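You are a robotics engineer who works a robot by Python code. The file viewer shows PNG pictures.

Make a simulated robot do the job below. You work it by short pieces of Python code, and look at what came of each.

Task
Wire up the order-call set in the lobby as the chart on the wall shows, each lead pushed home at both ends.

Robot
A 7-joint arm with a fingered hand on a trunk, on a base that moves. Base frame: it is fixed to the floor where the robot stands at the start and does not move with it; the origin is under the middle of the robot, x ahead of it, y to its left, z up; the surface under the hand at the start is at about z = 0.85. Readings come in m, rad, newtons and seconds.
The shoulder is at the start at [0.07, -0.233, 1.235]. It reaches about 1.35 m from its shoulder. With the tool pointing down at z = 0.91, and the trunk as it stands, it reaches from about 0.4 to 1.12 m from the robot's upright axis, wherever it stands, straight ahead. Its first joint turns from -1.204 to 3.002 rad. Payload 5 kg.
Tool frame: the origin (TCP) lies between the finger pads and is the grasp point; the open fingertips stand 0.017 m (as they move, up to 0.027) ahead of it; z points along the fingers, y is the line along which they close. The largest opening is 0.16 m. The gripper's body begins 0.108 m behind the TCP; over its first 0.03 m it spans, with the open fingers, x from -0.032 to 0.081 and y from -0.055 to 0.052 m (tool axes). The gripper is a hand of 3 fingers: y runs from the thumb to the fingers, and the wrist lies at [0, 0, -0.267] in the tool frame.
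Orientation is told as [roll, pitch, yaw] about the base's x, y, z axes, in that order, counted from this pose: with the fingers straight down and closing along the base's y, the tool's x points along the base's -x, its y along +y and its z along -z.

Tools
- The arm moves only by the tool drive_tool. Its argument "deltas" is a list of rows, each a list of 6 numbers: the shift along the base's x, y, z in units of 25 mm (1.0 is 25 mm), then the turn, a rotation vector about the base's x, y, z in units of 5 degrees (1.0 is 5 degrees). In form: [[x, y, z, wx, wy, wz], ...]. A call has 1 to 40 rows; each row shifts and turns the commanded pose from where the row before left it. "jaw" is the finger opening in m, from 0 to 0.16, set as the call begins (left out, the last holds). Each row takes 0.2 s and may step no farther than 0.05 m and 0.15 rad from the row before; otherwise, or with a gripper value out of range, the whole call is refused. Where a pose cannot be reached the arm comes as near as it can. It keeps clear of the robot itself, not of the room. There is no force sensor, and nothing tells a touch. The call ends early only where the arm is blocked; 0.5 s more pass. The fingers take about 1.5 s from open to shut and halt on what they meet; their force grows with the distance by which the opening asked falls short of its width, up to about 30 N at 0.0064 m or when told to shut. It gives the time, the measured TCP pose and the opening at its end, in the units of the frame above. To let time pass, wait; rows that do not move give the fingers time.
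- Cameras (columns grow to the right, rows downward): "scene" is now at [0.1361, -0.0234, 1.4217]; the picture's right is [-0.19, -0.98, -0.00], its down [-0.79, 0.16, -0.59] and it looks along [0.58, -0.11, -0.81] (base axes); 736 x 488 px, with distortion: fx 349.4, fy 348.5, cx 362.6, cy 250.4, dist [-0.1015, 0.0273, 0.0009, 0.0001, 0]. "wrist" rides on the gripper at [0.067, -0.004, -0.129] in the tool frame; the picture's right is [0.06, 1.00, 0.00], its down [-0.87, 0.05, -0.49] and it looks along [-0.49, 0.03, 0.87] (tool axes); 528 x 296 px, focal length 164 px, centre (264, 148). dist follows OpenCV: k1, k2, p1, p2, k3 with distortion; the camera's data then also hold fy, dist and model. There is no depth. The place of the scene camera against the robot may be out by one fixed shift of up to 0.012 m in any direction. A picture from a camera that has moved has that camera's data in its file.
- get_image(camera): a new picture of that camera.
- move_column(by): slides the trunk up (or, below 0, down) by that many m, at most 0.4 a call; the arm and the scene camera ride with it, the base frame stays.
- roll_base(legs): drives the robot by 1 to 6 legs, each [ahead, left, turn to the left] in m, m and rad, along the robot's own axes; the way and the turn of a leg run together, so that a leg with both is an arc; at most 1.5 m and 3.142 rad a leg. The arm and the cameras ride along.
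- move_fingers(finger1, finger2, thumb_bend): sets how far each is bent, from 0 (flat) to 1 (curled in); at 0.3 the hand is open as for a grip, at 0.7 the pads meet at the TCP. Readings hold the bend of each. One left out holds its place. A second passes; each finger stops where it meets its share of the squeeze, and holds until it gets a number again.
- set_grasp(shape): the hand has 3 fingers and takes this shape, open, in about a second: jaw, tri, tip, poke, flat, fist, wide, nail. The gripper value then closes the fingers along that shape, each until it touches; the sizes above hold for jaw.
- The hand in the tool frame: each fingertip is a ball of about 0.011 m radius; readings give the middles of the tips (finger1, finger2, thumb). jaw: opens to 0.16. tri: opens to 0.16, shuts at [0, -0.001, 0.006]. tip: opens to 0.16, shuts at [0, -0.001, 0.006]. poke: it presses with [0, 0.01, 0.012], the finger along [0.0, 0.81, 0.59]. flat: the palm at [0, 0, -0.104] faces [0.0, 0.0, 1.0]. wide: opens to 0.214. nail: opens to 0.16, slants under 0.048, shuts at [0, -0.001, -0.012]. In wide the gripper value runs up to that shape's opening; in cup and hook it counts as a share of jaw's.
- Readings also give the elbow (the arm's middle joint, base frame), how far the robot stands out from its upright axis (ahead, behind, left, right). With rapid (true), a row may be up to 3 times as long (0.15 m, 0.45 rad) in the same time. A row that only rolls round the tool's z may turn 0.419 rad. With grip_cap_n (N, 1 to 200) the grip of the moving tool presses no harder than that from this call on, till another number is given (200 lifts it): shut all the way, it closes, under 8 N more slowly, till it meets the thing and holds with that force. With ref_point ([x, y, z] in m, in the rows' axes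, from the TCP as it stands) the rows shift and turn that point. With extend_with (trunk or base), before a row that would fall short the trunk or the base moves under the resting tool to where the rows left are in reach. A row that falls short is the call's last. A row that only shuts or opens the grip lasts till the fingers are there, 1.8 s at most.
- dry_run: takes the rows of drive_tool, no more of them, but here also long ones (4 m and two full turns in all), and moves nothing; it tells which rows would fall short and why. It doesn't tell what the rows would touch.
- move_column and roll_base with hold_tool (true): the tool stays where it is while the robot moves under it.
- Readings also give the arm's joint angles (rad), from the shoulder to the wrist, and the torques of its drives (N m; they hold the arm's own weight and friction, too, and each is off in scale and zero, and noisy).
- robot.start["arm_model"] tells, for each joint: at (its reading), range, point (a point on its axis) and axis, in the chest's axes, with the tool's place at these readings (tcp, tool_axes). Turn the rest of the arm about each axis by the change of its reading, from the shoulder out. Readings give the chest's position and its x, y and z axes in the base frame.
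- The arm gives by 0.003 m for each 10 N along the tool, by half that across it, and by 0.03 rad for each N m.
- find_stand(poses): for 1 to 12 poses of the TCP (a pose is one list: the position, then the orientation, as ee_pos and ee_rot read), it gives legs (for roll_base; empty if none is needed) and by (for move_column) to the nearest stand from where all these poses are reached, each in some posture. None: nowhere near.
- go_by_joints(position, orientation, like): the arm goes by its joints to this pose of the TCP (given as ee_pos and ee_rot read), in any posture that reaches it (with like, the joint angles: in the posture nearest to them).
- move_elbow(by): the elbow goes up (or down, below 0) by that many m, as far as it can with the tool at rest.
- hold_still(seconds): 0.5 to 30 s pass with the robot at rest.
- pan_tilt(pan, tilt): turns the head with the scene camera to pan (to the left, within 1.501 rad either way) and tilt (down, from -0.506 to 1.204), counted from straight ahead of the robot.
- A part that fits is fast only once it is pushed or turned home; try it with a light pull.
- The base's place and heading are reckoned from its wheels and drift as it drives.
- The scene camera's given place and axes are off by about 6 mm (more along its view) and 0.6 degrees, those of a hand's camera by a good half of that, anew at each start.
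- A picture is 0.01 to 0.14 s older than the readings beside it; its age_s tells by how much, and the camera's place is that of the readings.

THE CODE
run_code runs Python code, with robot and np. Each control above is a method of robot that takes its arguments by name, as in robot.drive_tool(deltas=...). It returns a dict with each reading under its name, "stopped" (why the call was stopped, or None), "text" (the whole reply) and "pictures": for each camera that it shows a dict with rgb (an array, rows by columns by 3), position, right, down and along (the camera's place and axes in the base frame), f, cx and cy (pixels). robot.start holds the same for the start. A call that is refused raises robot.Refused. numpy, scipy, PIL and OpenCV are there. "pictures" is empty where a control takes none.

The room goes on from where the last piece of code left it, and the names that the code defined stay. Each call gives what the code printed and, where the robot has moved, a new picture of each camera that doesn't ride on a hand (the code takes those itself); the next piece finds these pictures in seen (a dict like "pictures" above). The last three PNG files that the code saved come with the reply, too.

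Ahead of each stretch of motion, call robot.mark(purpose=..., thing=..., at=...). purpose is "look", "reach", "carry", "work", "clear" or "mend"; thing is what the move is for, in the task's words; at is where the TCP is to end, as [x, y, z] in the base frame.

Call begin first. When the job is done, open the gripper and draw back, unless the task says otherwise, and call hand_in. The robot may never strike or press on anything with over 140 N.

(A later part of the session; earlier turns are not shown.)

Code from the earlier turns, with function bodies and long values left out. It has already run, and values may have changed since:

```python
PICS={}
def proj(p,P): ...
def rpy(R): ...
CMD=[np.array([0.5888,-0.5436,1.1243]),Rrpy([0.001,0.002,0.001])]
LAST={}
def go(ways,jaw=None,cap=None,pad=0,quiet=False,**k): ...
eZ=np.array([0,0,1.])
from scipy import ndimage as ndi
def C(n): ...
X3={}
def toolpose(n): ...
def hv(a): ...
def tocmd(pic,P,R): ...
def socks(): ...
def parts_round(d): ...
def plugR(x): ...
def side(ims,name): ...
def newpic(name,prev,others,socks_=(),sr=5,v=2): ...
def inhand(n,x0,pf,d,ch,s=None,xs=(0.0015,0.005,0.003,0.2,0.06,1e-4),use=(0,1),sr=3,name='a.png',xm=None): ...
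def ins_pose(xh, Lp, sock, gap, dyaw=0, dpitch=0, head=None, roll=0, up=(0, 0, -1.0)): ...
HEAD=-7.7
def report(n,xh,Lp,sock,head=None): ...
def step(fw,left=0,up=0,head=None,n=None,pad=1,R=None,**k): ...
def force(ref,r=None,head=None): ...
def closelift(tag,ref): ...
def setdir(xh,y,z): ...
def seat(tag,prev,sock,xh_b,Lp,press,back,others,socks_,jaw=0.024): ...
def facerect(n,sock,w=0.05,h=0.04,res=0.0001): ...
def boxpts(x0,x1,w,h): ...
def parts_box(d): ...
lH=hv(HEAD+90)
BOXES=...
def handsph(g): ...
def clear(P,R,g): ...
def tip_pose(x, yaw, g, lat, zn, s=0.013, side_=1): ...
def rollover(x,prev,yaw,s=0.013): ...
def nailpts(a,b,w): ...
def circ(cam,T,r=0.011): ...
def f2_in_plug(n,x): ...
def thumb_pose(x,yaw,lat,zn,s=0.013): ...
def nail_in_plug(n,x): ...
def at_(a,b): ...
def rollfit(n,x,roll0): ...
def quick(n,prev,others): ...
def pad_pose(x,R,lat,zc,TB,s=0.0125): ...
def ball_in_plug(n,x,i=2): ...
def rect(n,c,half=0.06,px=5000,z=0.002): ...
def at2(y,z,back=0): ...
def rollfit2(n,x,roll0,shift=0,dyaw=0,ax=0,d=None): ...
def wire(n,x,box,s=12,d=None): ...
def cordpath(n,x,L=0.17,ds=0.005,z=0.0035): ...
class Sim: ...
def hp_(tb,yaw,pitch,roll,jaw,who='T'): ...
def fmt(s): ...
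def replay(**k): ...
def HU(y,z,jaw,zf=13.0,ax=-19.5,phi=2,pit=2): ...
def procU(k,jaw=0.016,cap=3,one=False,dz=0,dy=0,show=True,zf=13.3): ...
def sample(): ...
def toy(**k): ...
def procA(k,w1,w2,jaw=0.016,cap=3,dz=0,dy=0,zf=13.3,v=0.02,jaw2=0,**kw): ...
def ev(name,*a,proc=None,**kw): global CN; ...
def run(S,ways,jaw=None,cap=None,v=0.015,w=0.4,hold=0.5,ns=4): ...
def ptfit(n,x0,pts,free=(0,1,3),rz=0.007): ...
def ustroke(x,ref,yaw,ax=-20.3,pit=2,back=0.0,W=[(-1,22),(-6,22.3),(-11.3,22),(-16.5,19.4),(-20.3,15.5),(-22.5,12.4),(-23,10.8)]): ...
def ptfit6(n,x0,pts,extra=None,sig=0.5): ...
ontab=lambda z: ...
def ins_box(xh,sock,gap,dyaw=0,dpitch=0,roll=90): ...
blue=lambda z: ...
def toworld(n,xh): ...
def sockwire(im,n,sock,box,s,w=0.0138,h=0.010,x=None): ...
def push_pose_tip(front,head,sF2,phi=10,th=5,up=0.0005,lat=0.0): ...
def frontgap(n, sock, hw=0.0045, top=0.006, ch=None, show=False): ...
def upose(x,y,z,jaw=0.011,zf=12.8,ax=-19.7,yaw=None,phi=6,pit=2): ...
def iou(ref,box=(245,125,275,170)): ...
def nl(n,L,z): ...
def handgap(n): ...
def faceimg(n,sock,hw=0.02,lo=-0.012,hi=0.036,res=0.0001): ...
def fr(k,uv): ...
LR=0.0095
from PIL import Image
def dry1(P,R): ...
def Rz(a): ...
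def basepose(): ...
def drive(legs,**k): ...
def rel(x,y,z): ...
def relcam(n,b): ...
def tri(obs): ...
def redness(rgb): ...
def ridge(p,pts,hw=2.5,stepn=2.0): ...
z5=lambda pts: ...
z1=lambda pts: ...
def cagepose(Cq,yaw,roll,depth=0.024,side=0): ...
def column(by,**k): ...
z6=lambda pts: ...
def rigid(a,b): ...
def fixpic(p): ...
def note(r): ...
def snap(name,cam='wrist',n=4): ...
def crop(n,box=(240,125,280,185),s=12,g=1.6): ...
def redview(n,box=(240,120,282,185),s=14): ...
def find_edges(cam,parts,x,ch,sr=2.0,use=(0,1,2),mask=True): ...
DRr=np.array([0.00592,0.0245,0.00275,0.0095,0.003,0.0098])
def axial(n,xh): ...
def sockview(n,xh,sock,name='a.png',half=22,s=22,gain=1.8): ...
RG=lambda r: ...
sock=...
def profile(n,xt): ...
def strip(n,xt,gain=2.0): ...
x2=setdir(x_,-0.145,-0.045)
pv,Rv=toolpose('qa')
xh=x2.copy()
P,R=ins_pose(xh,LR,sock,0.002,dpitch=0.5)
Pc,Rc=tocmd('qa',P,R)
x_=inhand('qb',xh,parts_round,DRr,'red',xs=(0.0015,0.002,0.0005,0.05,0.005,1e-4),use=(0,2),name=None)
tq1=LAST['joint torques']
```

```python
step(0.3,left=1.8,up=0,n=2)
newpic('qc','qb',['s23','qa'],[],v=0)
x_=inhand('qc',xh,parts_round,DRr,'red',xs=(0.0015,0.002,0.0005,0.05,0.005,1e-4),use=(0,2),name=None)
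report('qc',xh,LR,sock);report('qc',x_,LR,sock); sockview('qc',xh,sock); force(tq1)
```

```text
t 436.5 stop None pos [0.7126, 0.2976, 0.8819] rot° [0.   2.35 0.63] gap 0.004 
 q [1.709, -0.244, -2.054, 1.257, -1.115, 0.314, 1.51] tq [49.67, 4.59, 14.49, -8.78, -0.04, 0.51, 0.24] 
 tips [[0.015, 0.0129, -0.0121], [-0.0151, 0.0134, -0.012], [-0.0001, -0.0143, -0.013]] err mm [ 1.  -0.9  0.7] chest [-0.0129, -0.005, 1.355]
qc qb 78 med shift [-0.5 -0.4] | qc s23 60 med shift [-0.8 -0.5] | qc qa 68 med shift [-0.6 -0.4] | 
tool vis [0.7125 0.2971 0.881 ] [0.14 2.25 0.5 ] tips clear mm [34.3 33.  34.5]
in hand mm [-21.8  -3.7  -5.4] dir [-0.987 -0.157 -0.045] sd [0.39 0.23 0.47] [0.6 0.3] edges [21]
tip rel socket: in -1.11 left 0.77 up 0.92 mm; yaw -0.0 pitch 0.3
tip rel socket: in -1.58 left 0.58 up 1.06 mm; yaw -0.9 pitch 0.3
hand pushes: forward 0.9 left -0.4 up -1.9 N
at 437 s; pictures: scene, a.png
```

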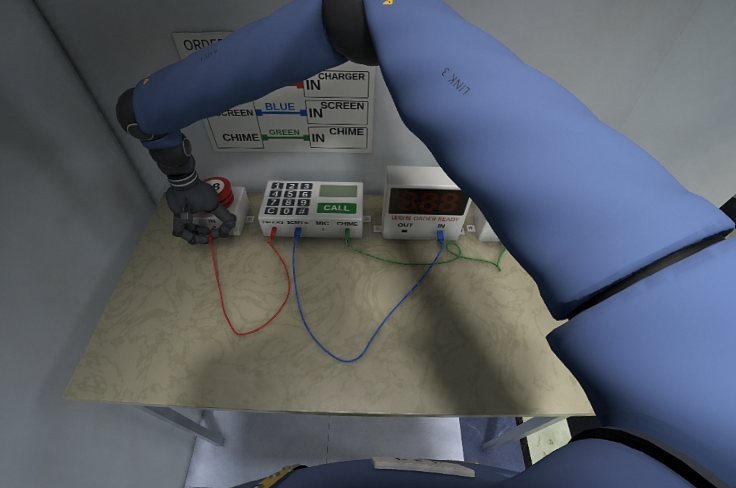

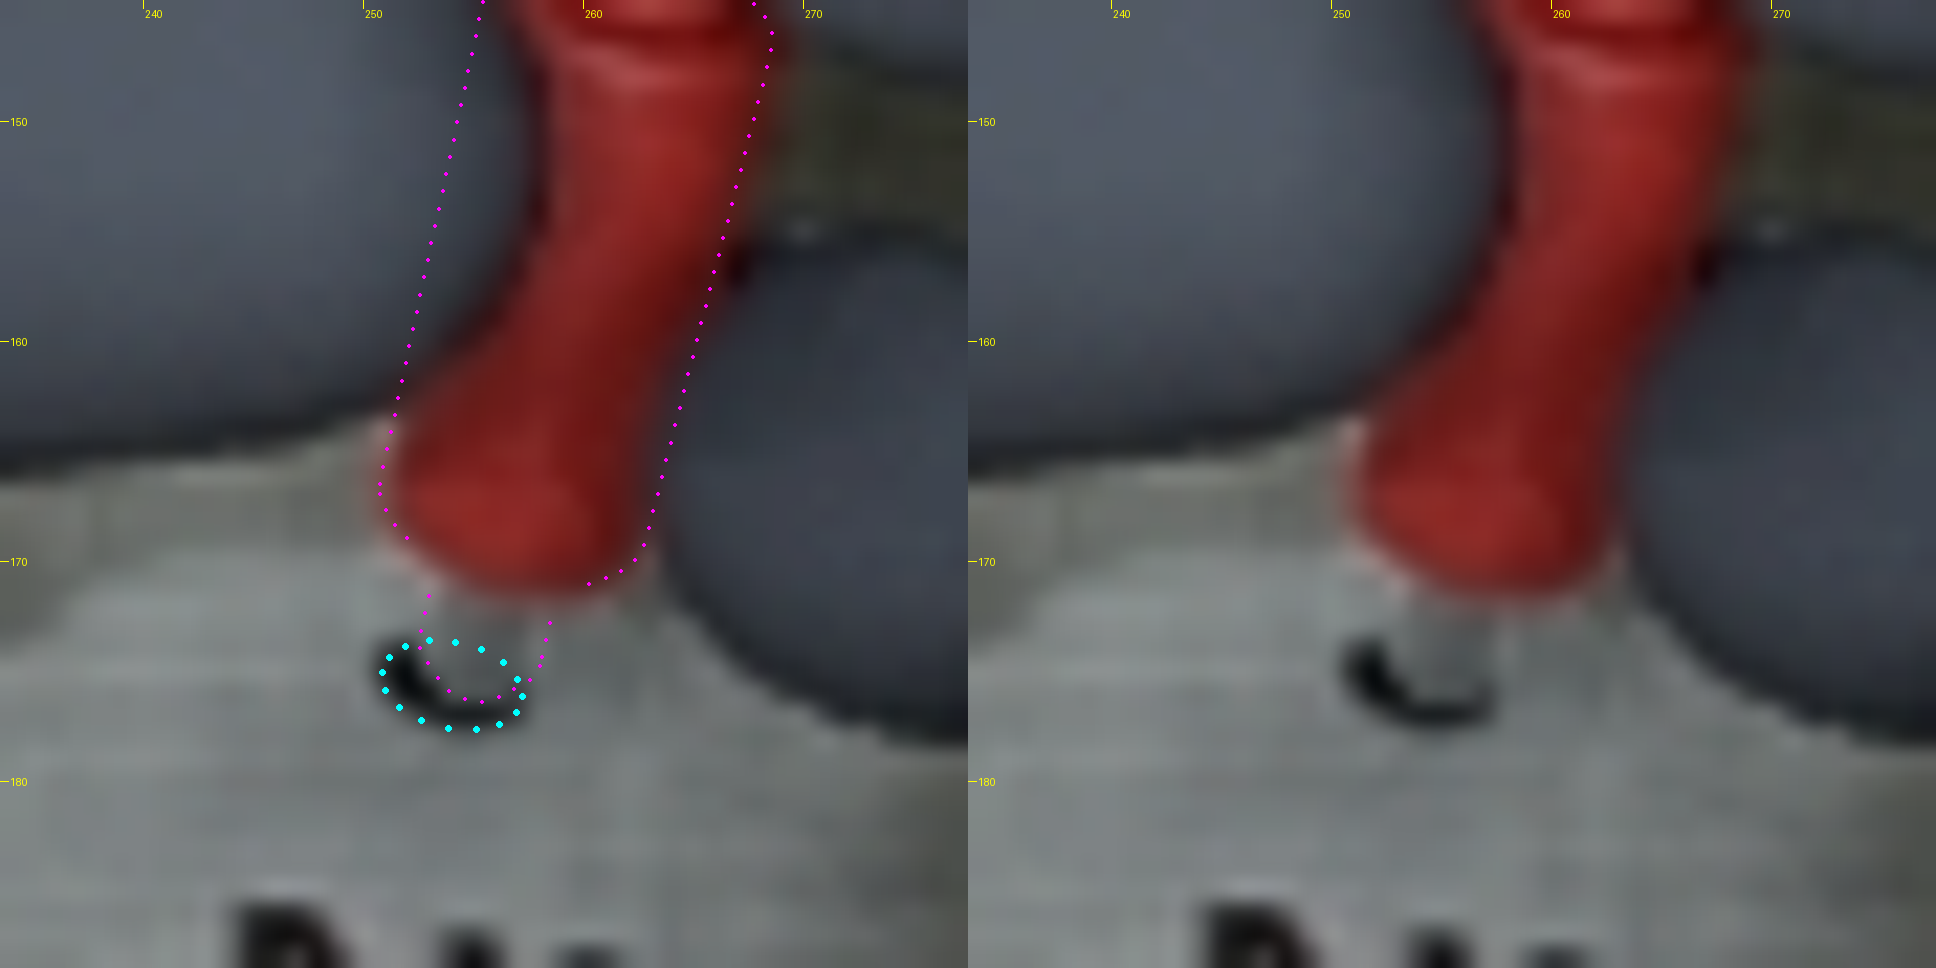

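```python
corr=(-0.7*lH-0.95*eZ)/1e3; f=hv(HEAD)/1e3
go([(CMD[0]+corr+0.2*f,CMD[1]),(CMD[0]+corr+3.0*f,CMD[1])],v=0.0015,nmin=4,pad=1,ease=False)
newpic('qd','qc',['s23','qa'],[],v=0)
x_=inhand('qd',xh,parts_round,DRr,'red',xs=(0.0015,0.002,0.0005,0.05,0.005,1e-4),use=(0,2),name=None)
report('qd',xh,LR,sock);report('qd',x_,LR,sock); sockview('qd',xh,sock); force(tq1)
```

```text
t 437.6 stop None pos [0.7148, 0.297, 0.8815] rot° [-0.11  2.01  0.63] gap 0.004 
 q [1.707, -0.243, -2.054, 1.255, -1.115, 0.314, 1.506] tq [50.75, 3.33, 14.17, -9.43, 0.29, 0.25, 0.18] 
 tips [[0.015, 0.0129, -0.0121], [-0.0151, 0.0134, -0.012], [-0.0001, -0.0143, -0.013]] err mm [ 0.4 -0.4  1.3] chest [-0.0131, -0.0051, 1.355]
qd qc 77 med shift [ 0.2 -0.6] | qd s23 59 med shift [ 0.1 -0.6] | qd qa 65 med shift [ 0.1 -0.6] | 
tool vis [0.7137 0.2964 0.8799] [0.11 2.21 0.52] tips clear mm [33.2 31.9 33.5]
in hand mm [-21.8  -3.9  -5.3] dir [-0.986 -0.158 -0.045] sd [0.4  0.46 0.49] [1.  0.3] edges [17]
tip rel socket: in 0.19 left 0.23 up -0.12 mm; yaw -0.0 pitch 0.4
tip rel socket: in -0.27 left -0.20 up -0.14 mm; yaw -0.8 pitch 0.4
hand pushes: forward 1.8 left 0.7 up -2.1 N
at 438 s; pictures: scene, a.png
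```

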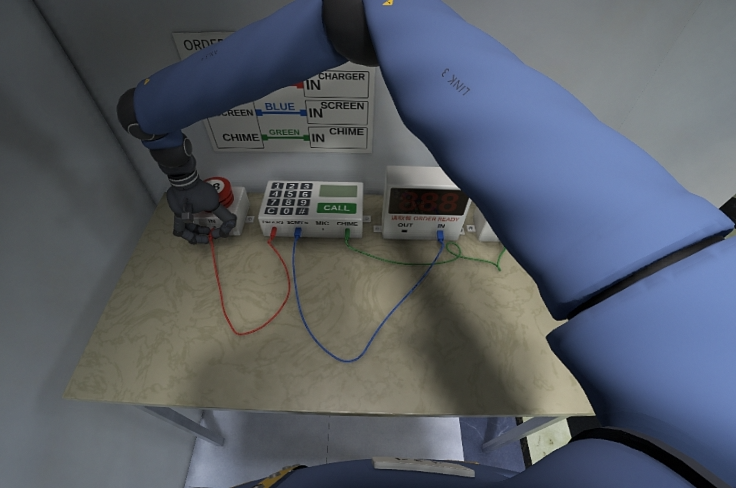

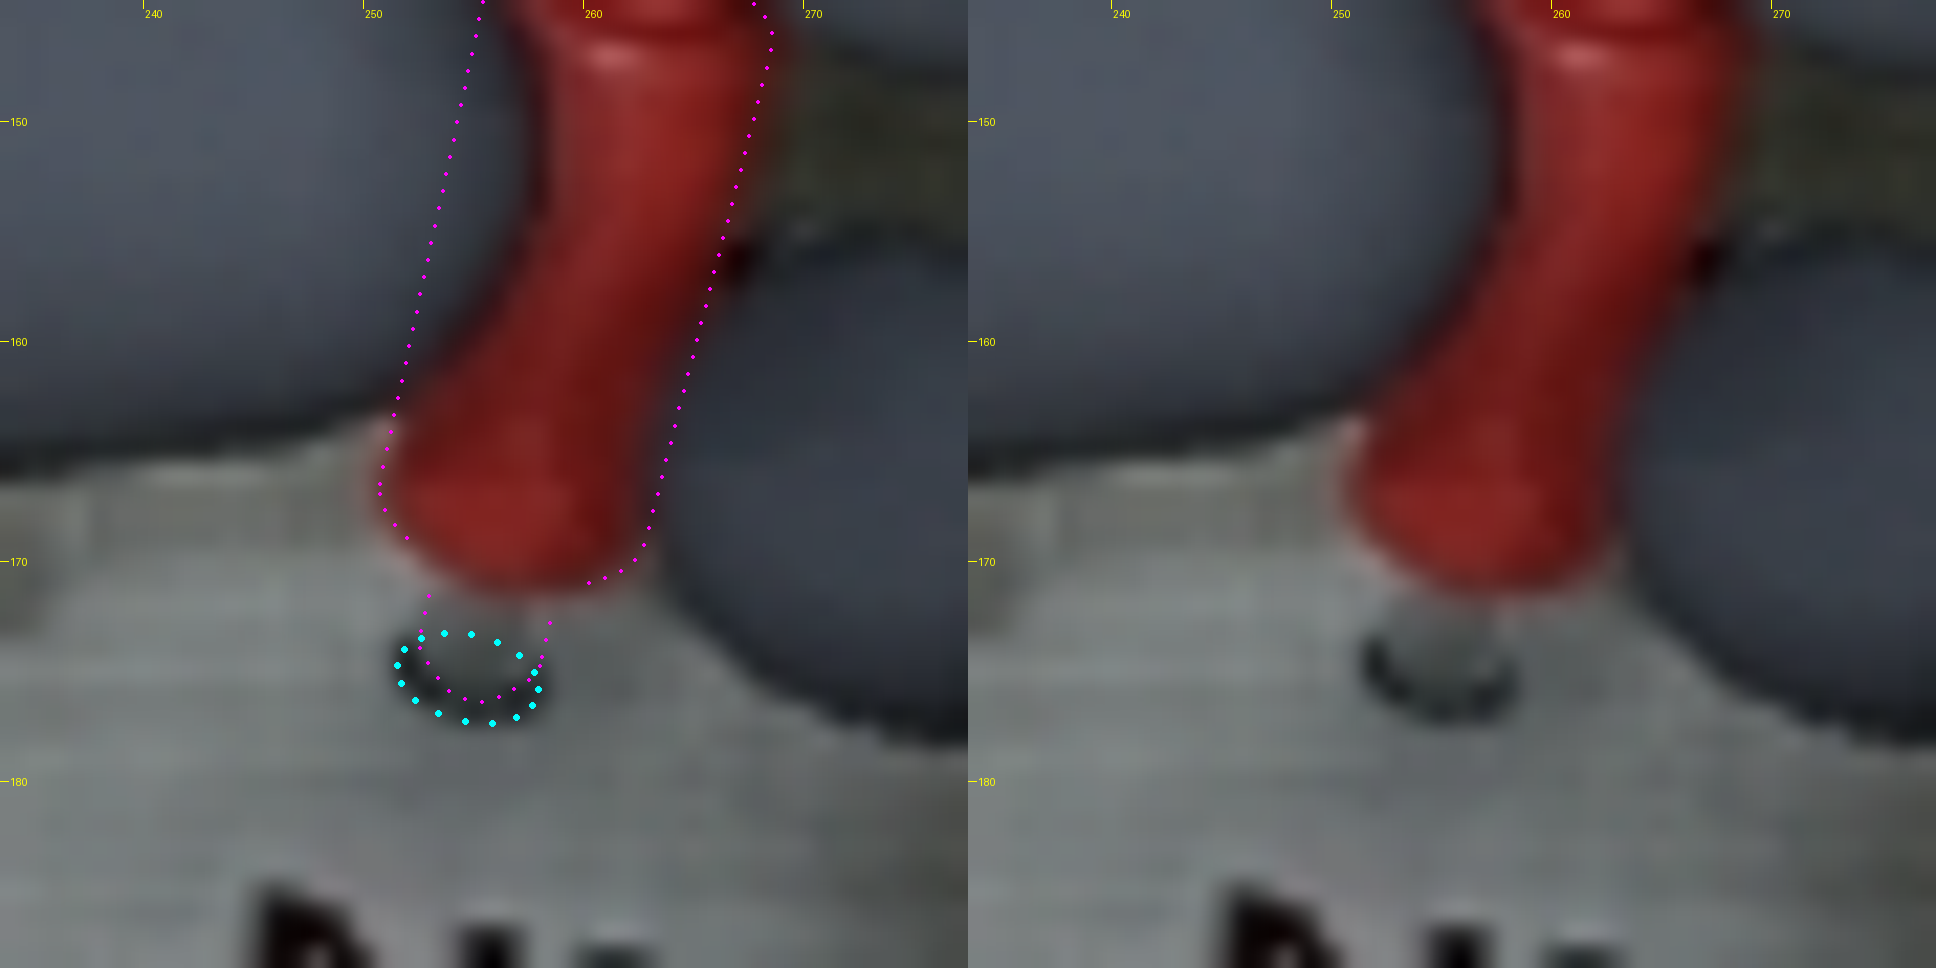

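```python
step(2.6,left=-0.1,n=3)
newpic('qe','qd',['s23','qa'],[],v=0)
x_=inhand('qe',xh,parts_round,DRr,'red',xs=(0.0015,0.002,0.0005,0.05,0.005,1e-4),use=(0,2),name=None)
report('qe',xh,LR,sock);report('qe',x_,LR,sock); sockview('qe',xh,sock); force(tq1)
```

```text
t 438.5 stop None pos [0.7172, 0.2972, 0.8811] rot° [0.   2.23 0.63] gap 0.0041 
 q [1.705, -0.244, -2.058, 1.244, -1.115, 0.318, 1.499] tq [50.89, 3.76, 14.29, -8.78, 0.42, -0.02, 0.16] 
 tips [[0.0152, 0.0134, -0.0115], [-0.0151, 0.0134, -0.012], [0.0001, -0.015, -0.0131]] err mm [0.2 0.2 0.9] chest [-0.0131, -0.0051, 1.355]
qe qd 73 med shift [0.1 0.2] | qe s23 60 med shift [0.3 0. ] | qe qa 63 med shift [0.1 0.1] | 
tool vis [0.7174 0.2957 0.8798] [0.09 2.18 0.5 ] tips clear mm [32.4 31.8 33.4]
in hand mm [-22.6  -3.1  -5.3] dir [-0.994 -0.099 -0.045] sd [0.53 0.45 0.49] [1.  0.3] edges [17]
tip rel socket: in 3.98 left 0.05 up -0.26 mm; yaw -0.0 pitch 0.4
tip rel socket: in 4.21 left 1.14 up -0.24 mm; yaw 2.5 pitch 0.4
hand pushes: forward 2.4 left 1.1 up -2.6 N
at 439 s; pictures: scene, a.png
```

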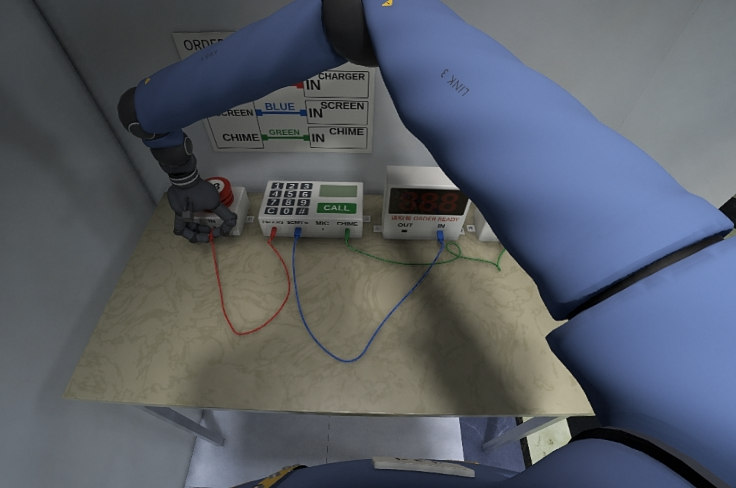

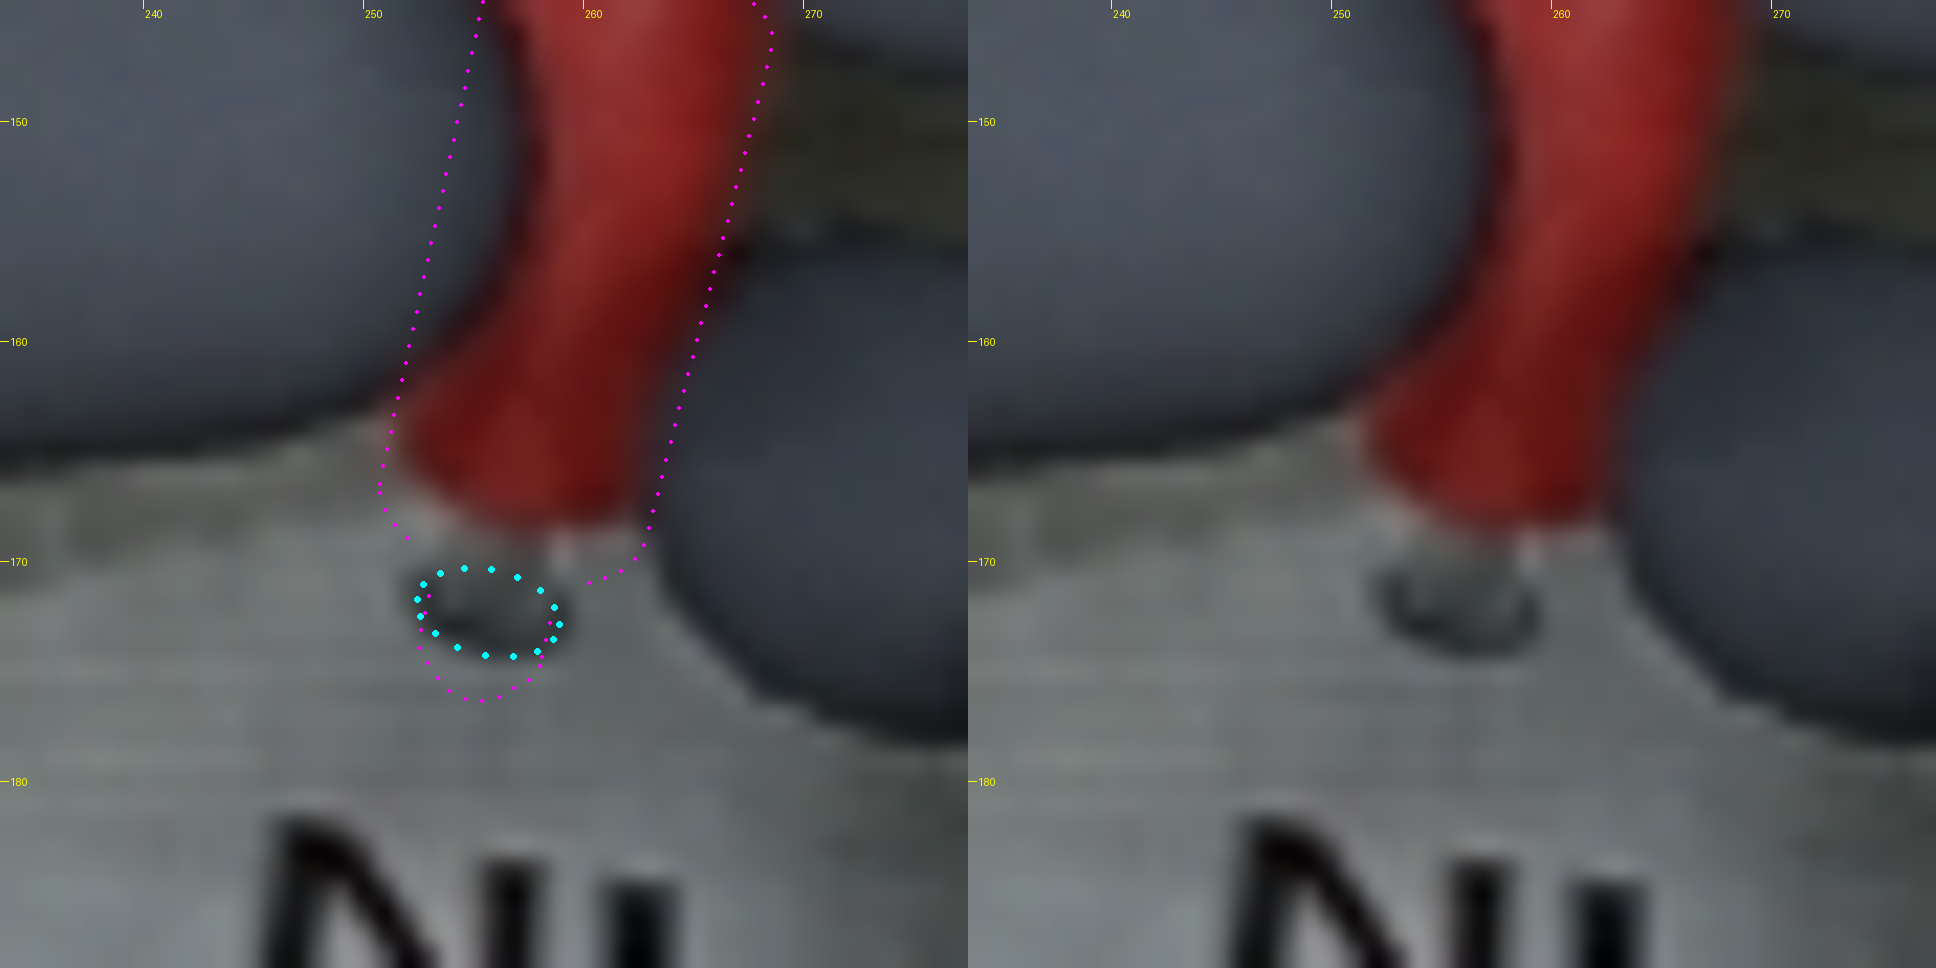

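```python
box=(235,115,285,190)
side([crop('qd',box,12,1.8),crop('qe',box,12,1.8)],'a.png')
x3=xh.copy(); x3[:3]=xh[:3]-0.0035*plugR(xh)[:,0]
x_=inhand('qe',x3,parts_round,DRr,'red',xs=(0.002,0.002,0.0005,0.05,0.005,1e-4),use=(0,2),name='b.png')
report('qe',x_,LR,sock); axial('qe',x_)
side([strip('qd',xh),strip('qe',x_)],'c.png')
print([k for k in PICS][-30:])
```

```text
in hand mm [-18.3  -2.9  -5.1] dir [-0.992 -0.122 -0.045] sd [0.41 0.34 0.49] [0.8 0.3] edges [24]
tip rel socket: in -0.08 left 0.50 up -0.31 mm; yaw 1.2 pitch 0.4
tips in plug frame [[-34.9, 12.1, 8.0], [-4.9, 15.8, 7.1], [-16.4, -14.3, 8.8]]
qd front off 0.2 rear dark line -26.80 rear rise -26.10
qe front off 1.0 rear dark line -27.00 rear rise -26.20
['pf', 'rk', 'rl', 'rm', 'rn', 'ro', 'rp', 'rq', 'rr', 'rs', 's26', 'pg', 'ph', 'pi', 'pj', 'pk', 'pl', 'pm', 'pn', 'po', 's27', 'ba', 'bb', 'bc', 'bd', 'qa', 'qb', 'qc', 'qd', 'qe']
at 439 s; pictures: a.png, b.png, c.png
```

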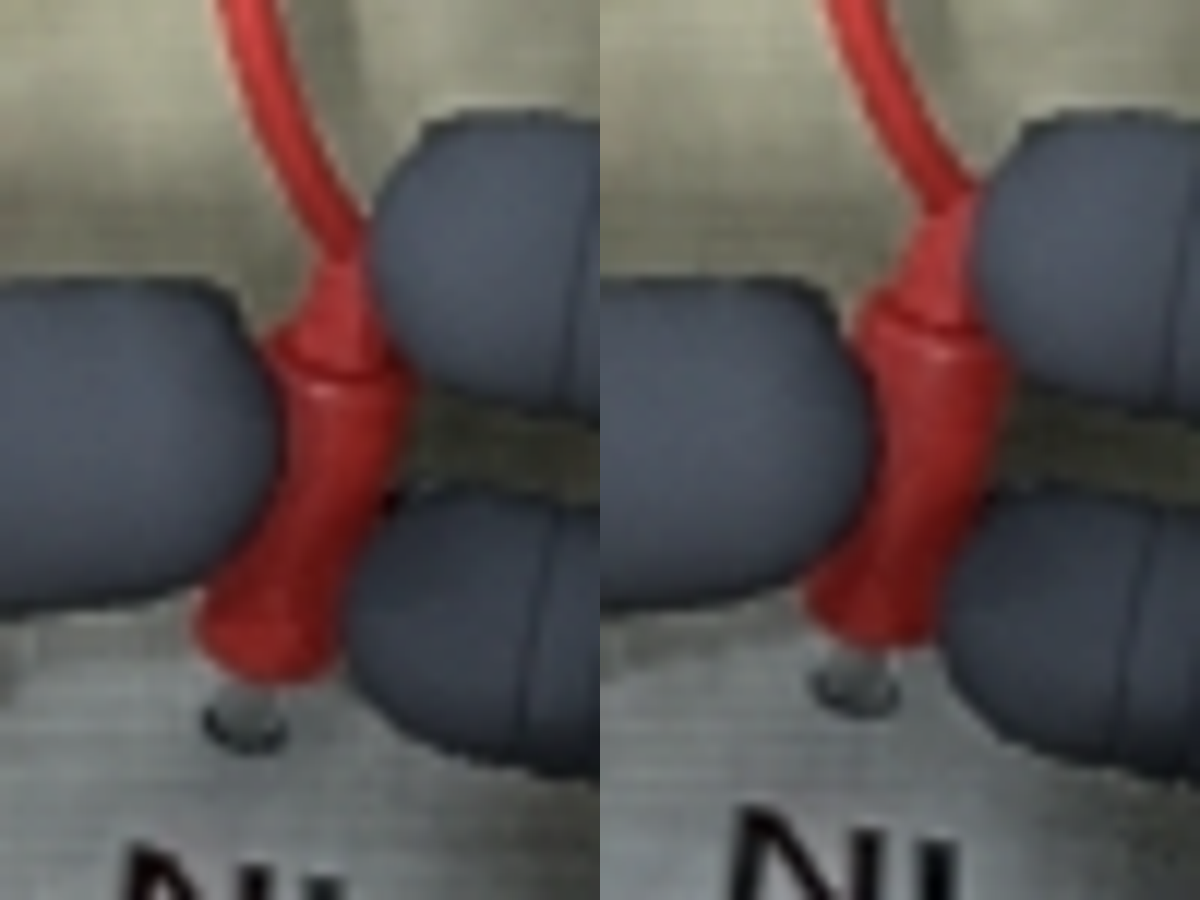

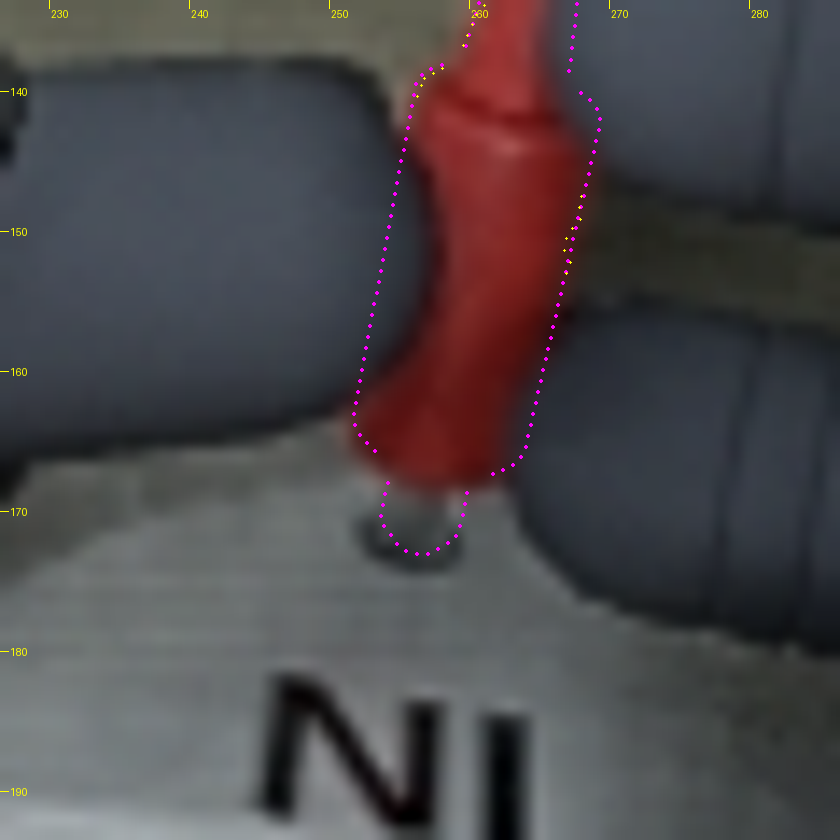

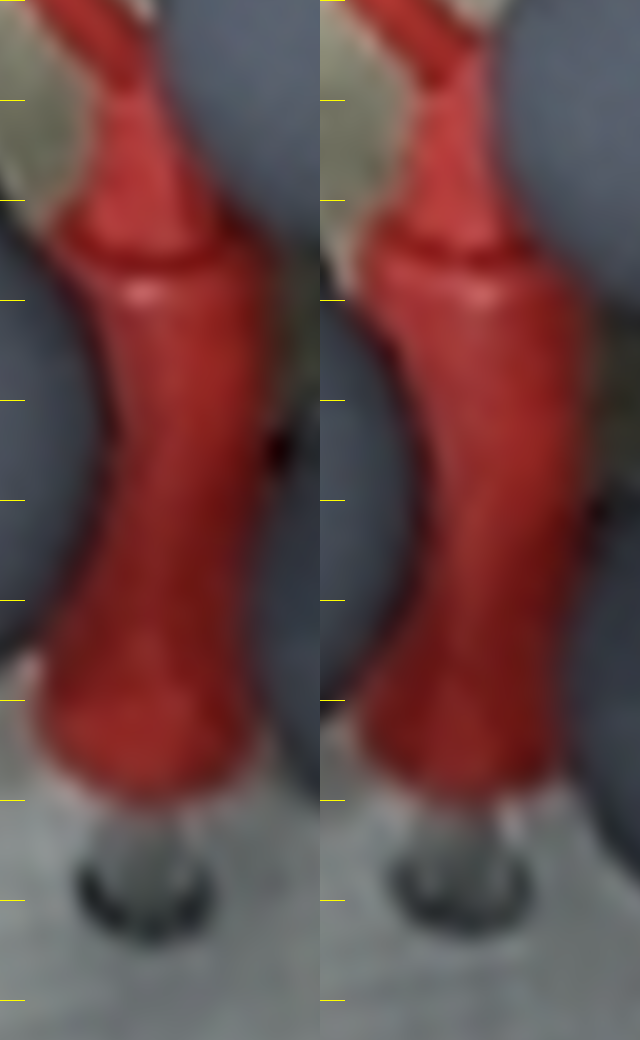

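```python
def sockcrop(n,s_,half=11,s=16,g=2.2):
    u=proj(C(n),[s_])[0]; 
    a=PICS[n]['rgb'].astype(float)
    yy,xx=np.mgrid[-half-3:half-3:1/s,-half:half:1/s]
    im=np.stack([ndi.map_coordinates(a[...,k],[yy+u[1],xx+u[0]],order=3) for k in range(3)],-1)
    return np.clip(im*g,0,255).astype(np.uint8)
ims=[]
for n in ['pg','ph','pi','pj','pk','pl','pm','pn','po']:
    pv,Rv=toolpose(n); print(n,np.round(pv,4),np.round(np.degrees(rpy(Rv)),1),np.round(PICS[n]['tips']*1e3,1).tolist(),'fg %.2f'%frontgap(n,X3['pagers'],hw=0.001,ch=RG))
    ims.append(sockcrop(n,X3['pagers'],g=1.6))
for n in ['qb','qc','qd','qe']:
    pv,Rv=toolpose(n); print(n,np.round(pv,4),np.round(np.degrees(rpy(Rv)),1),np.round(PICS[n]['tips']*1e3,1).tolist(),'fg %.2f'%frontgap(n,sock,hw=0.001,ch=RG))
r1=np.hstack(ims[:5]); r2=np.hstack(ims[5:]+[ims[0]*0]); r3=np.hstack([sockcrop(n,sock) for n in ['qa','qb','qc','qd','qe']])
Image.fromarray(np.vstack([r1,r2,r3])).save('a.png')
```

```text
pg [0.6768 0.1415 0.88  ] [-7.3 -2.3 -6.6] [[14.2, 10.6, -10.8], [-15.1, 12.3, -10.9], [-0.1, -15.9, -13.6]] fg -0.74
ph [0.6867 0.1412 0.8794] [-7.3 -2.2 -6.5] [[14.2, 10.6, -10.8], [-15.1, 12.3, -10.9], [-0.1, -15.9, -13.6]] fg 10.76
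pi [0.6911 0.141  0.8812] [-7.3 -2.3 -6.5] [[14.2, 10.6, -10.8], [-15.1, 12.3, -10.9], [-0.4, -14.7, -12.8]] fg 7.63
pj [0.6915 0.141  0.8813] [-7.3 -2.3 -6.4] [[14.5, 9.2, -12.4], [-15.1, 12.3, -10.9], [-0.4, -14.5, -13.4]] fg 7.42
pk [0.6946 0.1409 0.8804] [-7.3 -2.2 -6.4] [[14.5, 9.2, -12.4], [-15.1, 12.3, -10.9], [-0.4, -14.5, -13.4]] fg 4.71
pl [0.6997 0.1397 0.8802] [-7.3 -2.1 -6.3] [[15.3, 9.5, -11.0], [-15.1, 12.3, -10.9], [-0.2, -12.9, -13.0]] fg 0.05
pm [0.6998 0.1398 0.8801] [-7.3 -2.1 -6.3] [[15.3, 9.5, -11.0], [-15.1, 12.3, -10.9], [-0.2, -12.9, -13.0]] fg 0.13
pn [0.6994 0.1393 0.8804] [-7.3 -2.3 -6.4] [[15.0, 9.2, -12.6], [-15.0, 12.0, -10.2], [-0.2, -12.9, -13.0]] fg 0.15
po [0.6982 0.142  0.8806] [-7.3 -2.3 -6.5] [[14.8, 22.3, -12.3], [-15.2, 23.2, -12.1], [0.4, -24.7, -12.1]] fg 0.15
qb [0.7119 0.2947 0.88  ] [0.1 2.2 0.5] [[15.0, 12.9, -12.1], [-15.1, 13.4, -12.0], [-0.1, -14.3, -13.0]] fg 10.49
qc [0.7123 0.297  0.881 ] [0.1 2.3 0.5] [[15.0, 12.9, -12.1], [-15.1, 13.4, -12.0], [-0.1, -14.3, -13.0]] fg 9.93
qd [0.7136 0.2963 0.88  ] [0.1 2.2 0.5] [[15.0, 12.9, -12.1], [-15.1, 13.4, -12.0], [-0.1, -14.3, -13.0]] fg 9.23
qe [0.7174 0.2957 0.8798] [0.1 2.2 0.5] [[15.2, 13.4, -11.5], [-15.1, 13.4, -12.0], [0.1, -15.0, -13.1]] fg 8.79
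at 439 s; pictures: a.png
```

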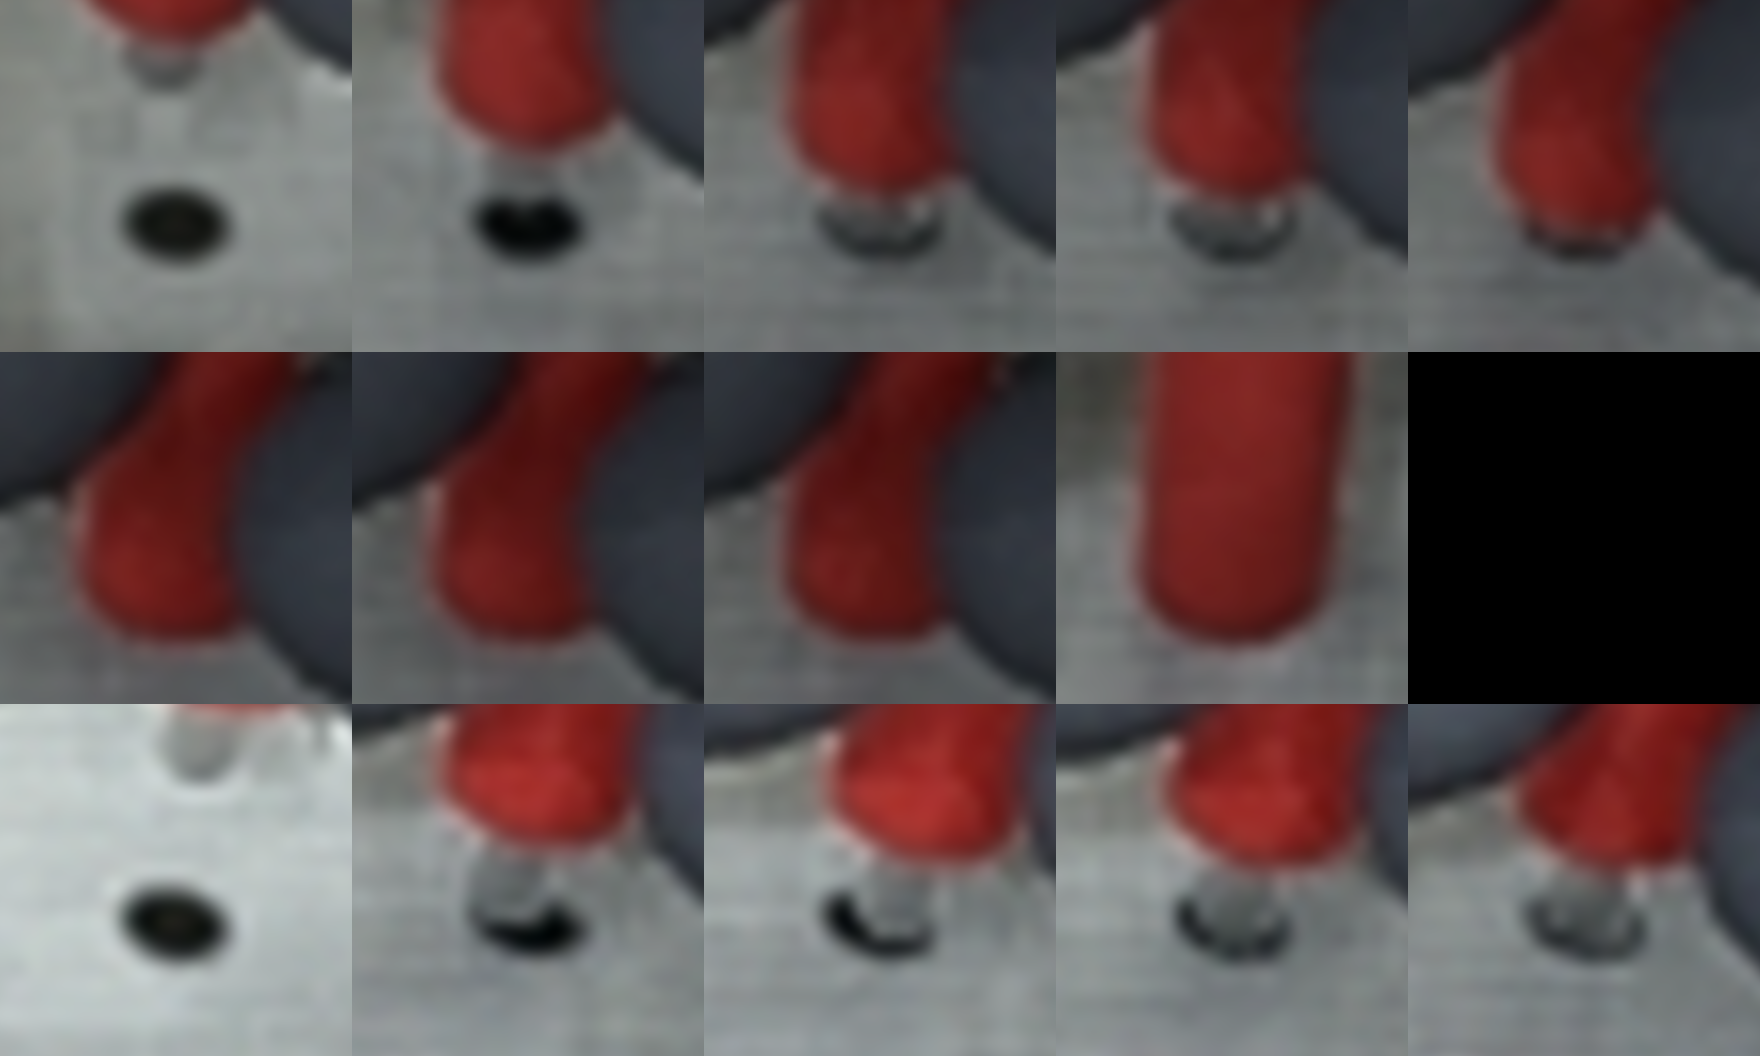

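```python
go([(CMD[0],CMD[1])],jaw=0.0005,cap=14,nmin=2)
newpic('qf','qe',['s23','qa'],[],v=0)
x3=x_.copy(); x3[:3]+=0.0007*plugR(x_)[:,0]
x_=inhand('qf',x3,parts_round,DRr,'red',xs=(0.002,0.002,0.0005,0.05,0.005,1e-4),use=(0,2),name=None)
report('qf',x_,LR,sock); axial('qf',x_); force(tq1); print('fg',frontgap('qf',sock,hw=0.001,ch=RG))
side([crop('qe',box,12,1.8),crop('qf',box,12,1.8)],'a.png')
Image.fromarray(np.hstack([sockcrop(n,sock) for n in ['qd','qe','qf']])).save('b.png')
```

```text
t 439.4 stop None pos [0.7172, 0.2969, 0.8813] rot° [0.11 2.12 0.57] gap 0.0031 
 q [1.705, -0.244, -2.056, 1.244, -1.115, 0.316, 1.501] tq [51.01, 3.95, 14.96, -8.67, 0.75, 0.29, 0.24] 
 tips [[0.0156, 0.0122, -0.0119], [-0.0154, 0.0123, -0.0119], [-0.0001, -0.0145, -0.0131]] err mm [ 0.2 -0.1  1.1] chest [-0.0131, -0.0053, 1.355]
qf qe 76 med shift [ 0.1 -0.1] | qf s23 59 med shift [ 0.1 -0.2] | qf qa 61 med shift [ 0.1 -0.2] | 
tool vis [0.7176 0.2953 0.8798] [0.12 2.16 0.43] tips clear mm [32.8 31.7 33.4]
in hand mm [-19.   -3.2  -5.1] dir [-0.993 -0.106 -0.045] sd [0.38 0.32 0.49] [0.7 0.3] edges [20]
tip rel socket: in 0.84 left 0.04 up -0.25 mm; yaw 2.0 pitch 0.4
tips in plug frame [[-35.7, 11.6, 8.4], [-4.9, 15.0, 7.0], [-17.2, -13.2, 8.8]]
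hand pushes: forward 1.5 left 1.7 up -1.8 N
fg 8.594622259617902
at 439 s; pictures: scene, a.png, b.png
```

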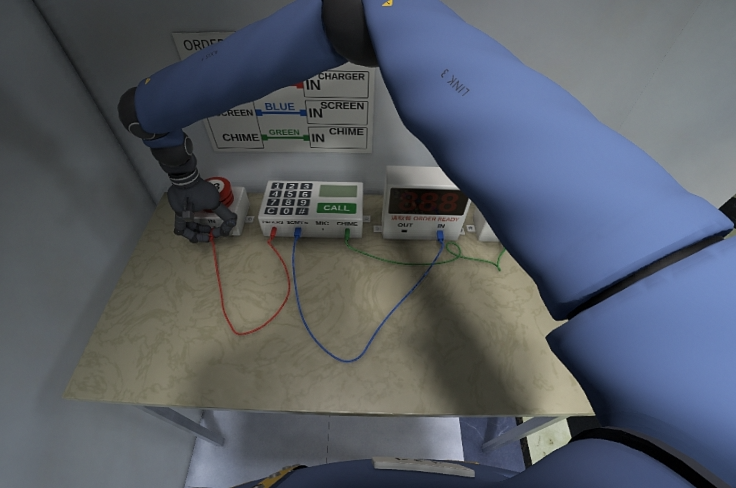

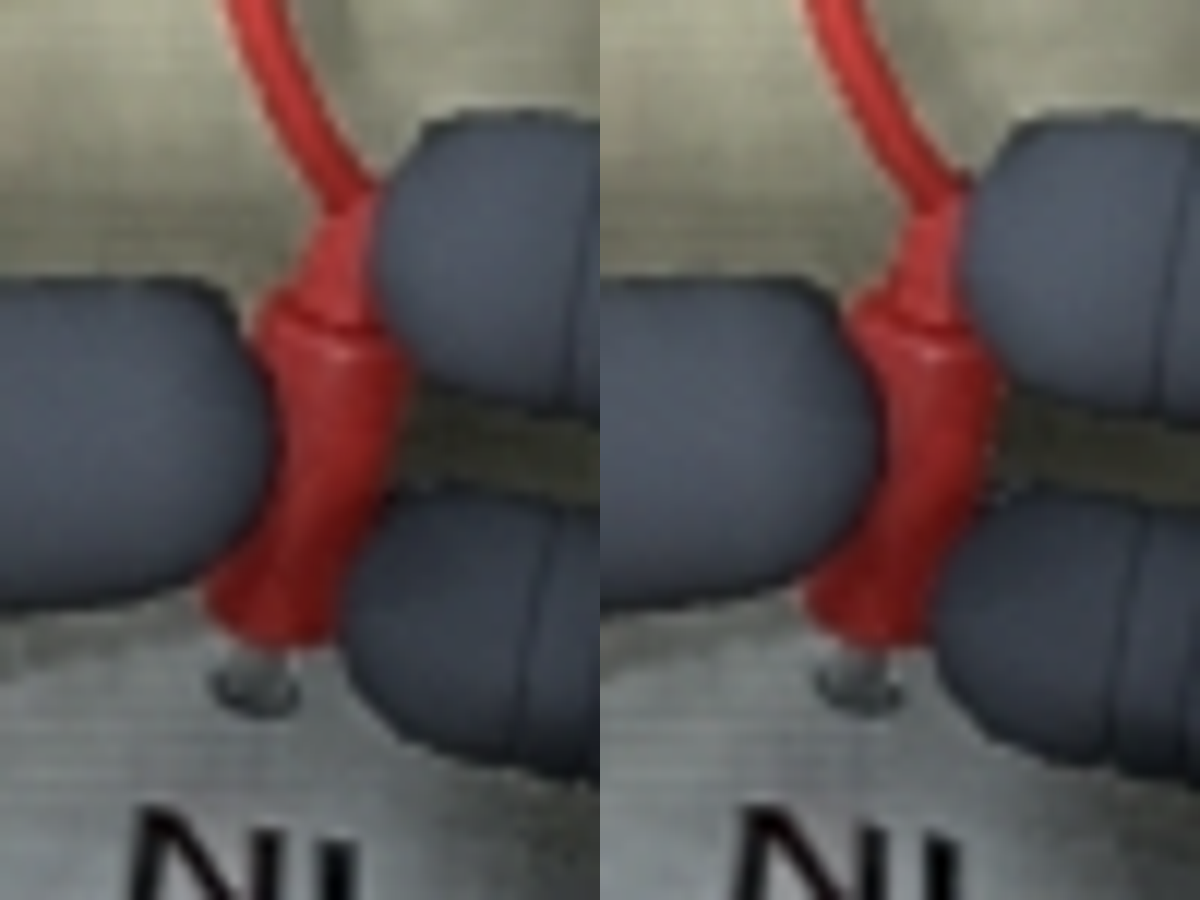

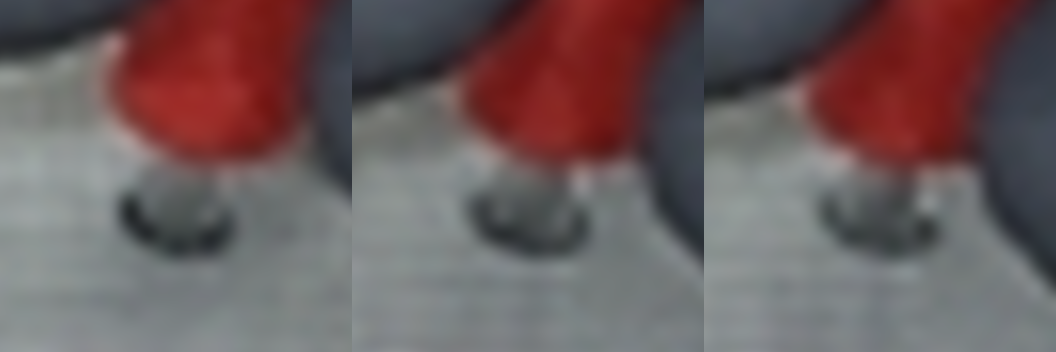

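```python
xh=x_.copy()
pv,Rv=toolpose('qf'); print(clear(pv,Rv,0.003))
step(5.2,left=0.3,up=0.0,n=4)
newpic('qg','qf',['s23','qa'],[],v=0)
x_=inhand('qg',xh,parts_round,DRr,'red',xs=(0.002,0.002,0.0005,0.05,0.005,1e-4),use=(0,2),name=None)
report('qg',x_,LR,sock); axial('qg',x_); force(tq1); print('fg',frontgap('qg',sock,hw=0.001,ch=RG))
pv,Rv=toolpose('qg'); print(clear(pv,Rv,0.003))
side([crop('qf',box,12,1.8),crop('qg',box,12,1.8)],'a.png')
Image.fromarray(np.hstack([sockcrop(n,sock) for n in ['qe','qf','qg']])).save('b.png')
```

```text
(np.float64(2.5), 'charger', [-15.0, 12.0, -12.0])
t 440.5 stop None pos [0.7198, 0.2948, 0.8819] rot° [0.06 2.23 0.51] gap 0.0025 
 q [1.705, -0.244, -2.059, 1.236, -1.115, 0.321, 1.492] tq [53.89, 6.79, 13.96, -12.96, 0.67, -1.1, 0.14] 
 tips [[0.0156, 0.0122, -0.0119], [-0.0154, 0.0123, -0.0119], [-0.0001, -0.0145, -0.0131]] err mm [-2.4 -1.8  1.7] chest [-0.0144, -0.0041, 1.3567]
qg qf 74 med shift [0.3 0.6] | qg s23 57 med shift [0.4 0.5] | qg qa 58 med shift [0.4 0.5] | 
tool vis [0.7201 0.2948 0.8799] [0.14 2.28 0.46] tips clear mm [32.9 31.7 33.4]
in hand mm [-17.9  -3.   -5.1] dir [-0.993 -0.105 -0.046] sd [0.36 0.31 0.49] [0.7 0.3] edges [23]
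tip rel socket: in 2.38 left 0.01 up -0.24 mm; yaw 2.1 pitch 0.3
tips in plug frame [[-34.6, 11.6, 8.4], [-3.8, 14.9, 7.0], [-16.1, -13.3, 8.8]]
hand pushes: forward 7.1 left 2.0 up -0.8 N
fg 6.370810192713616
(np.float64(-0.1), 'charger', [-15.0, 12.0, -12.0])
at 441 s; pictures: scene, a.png, b.png
```

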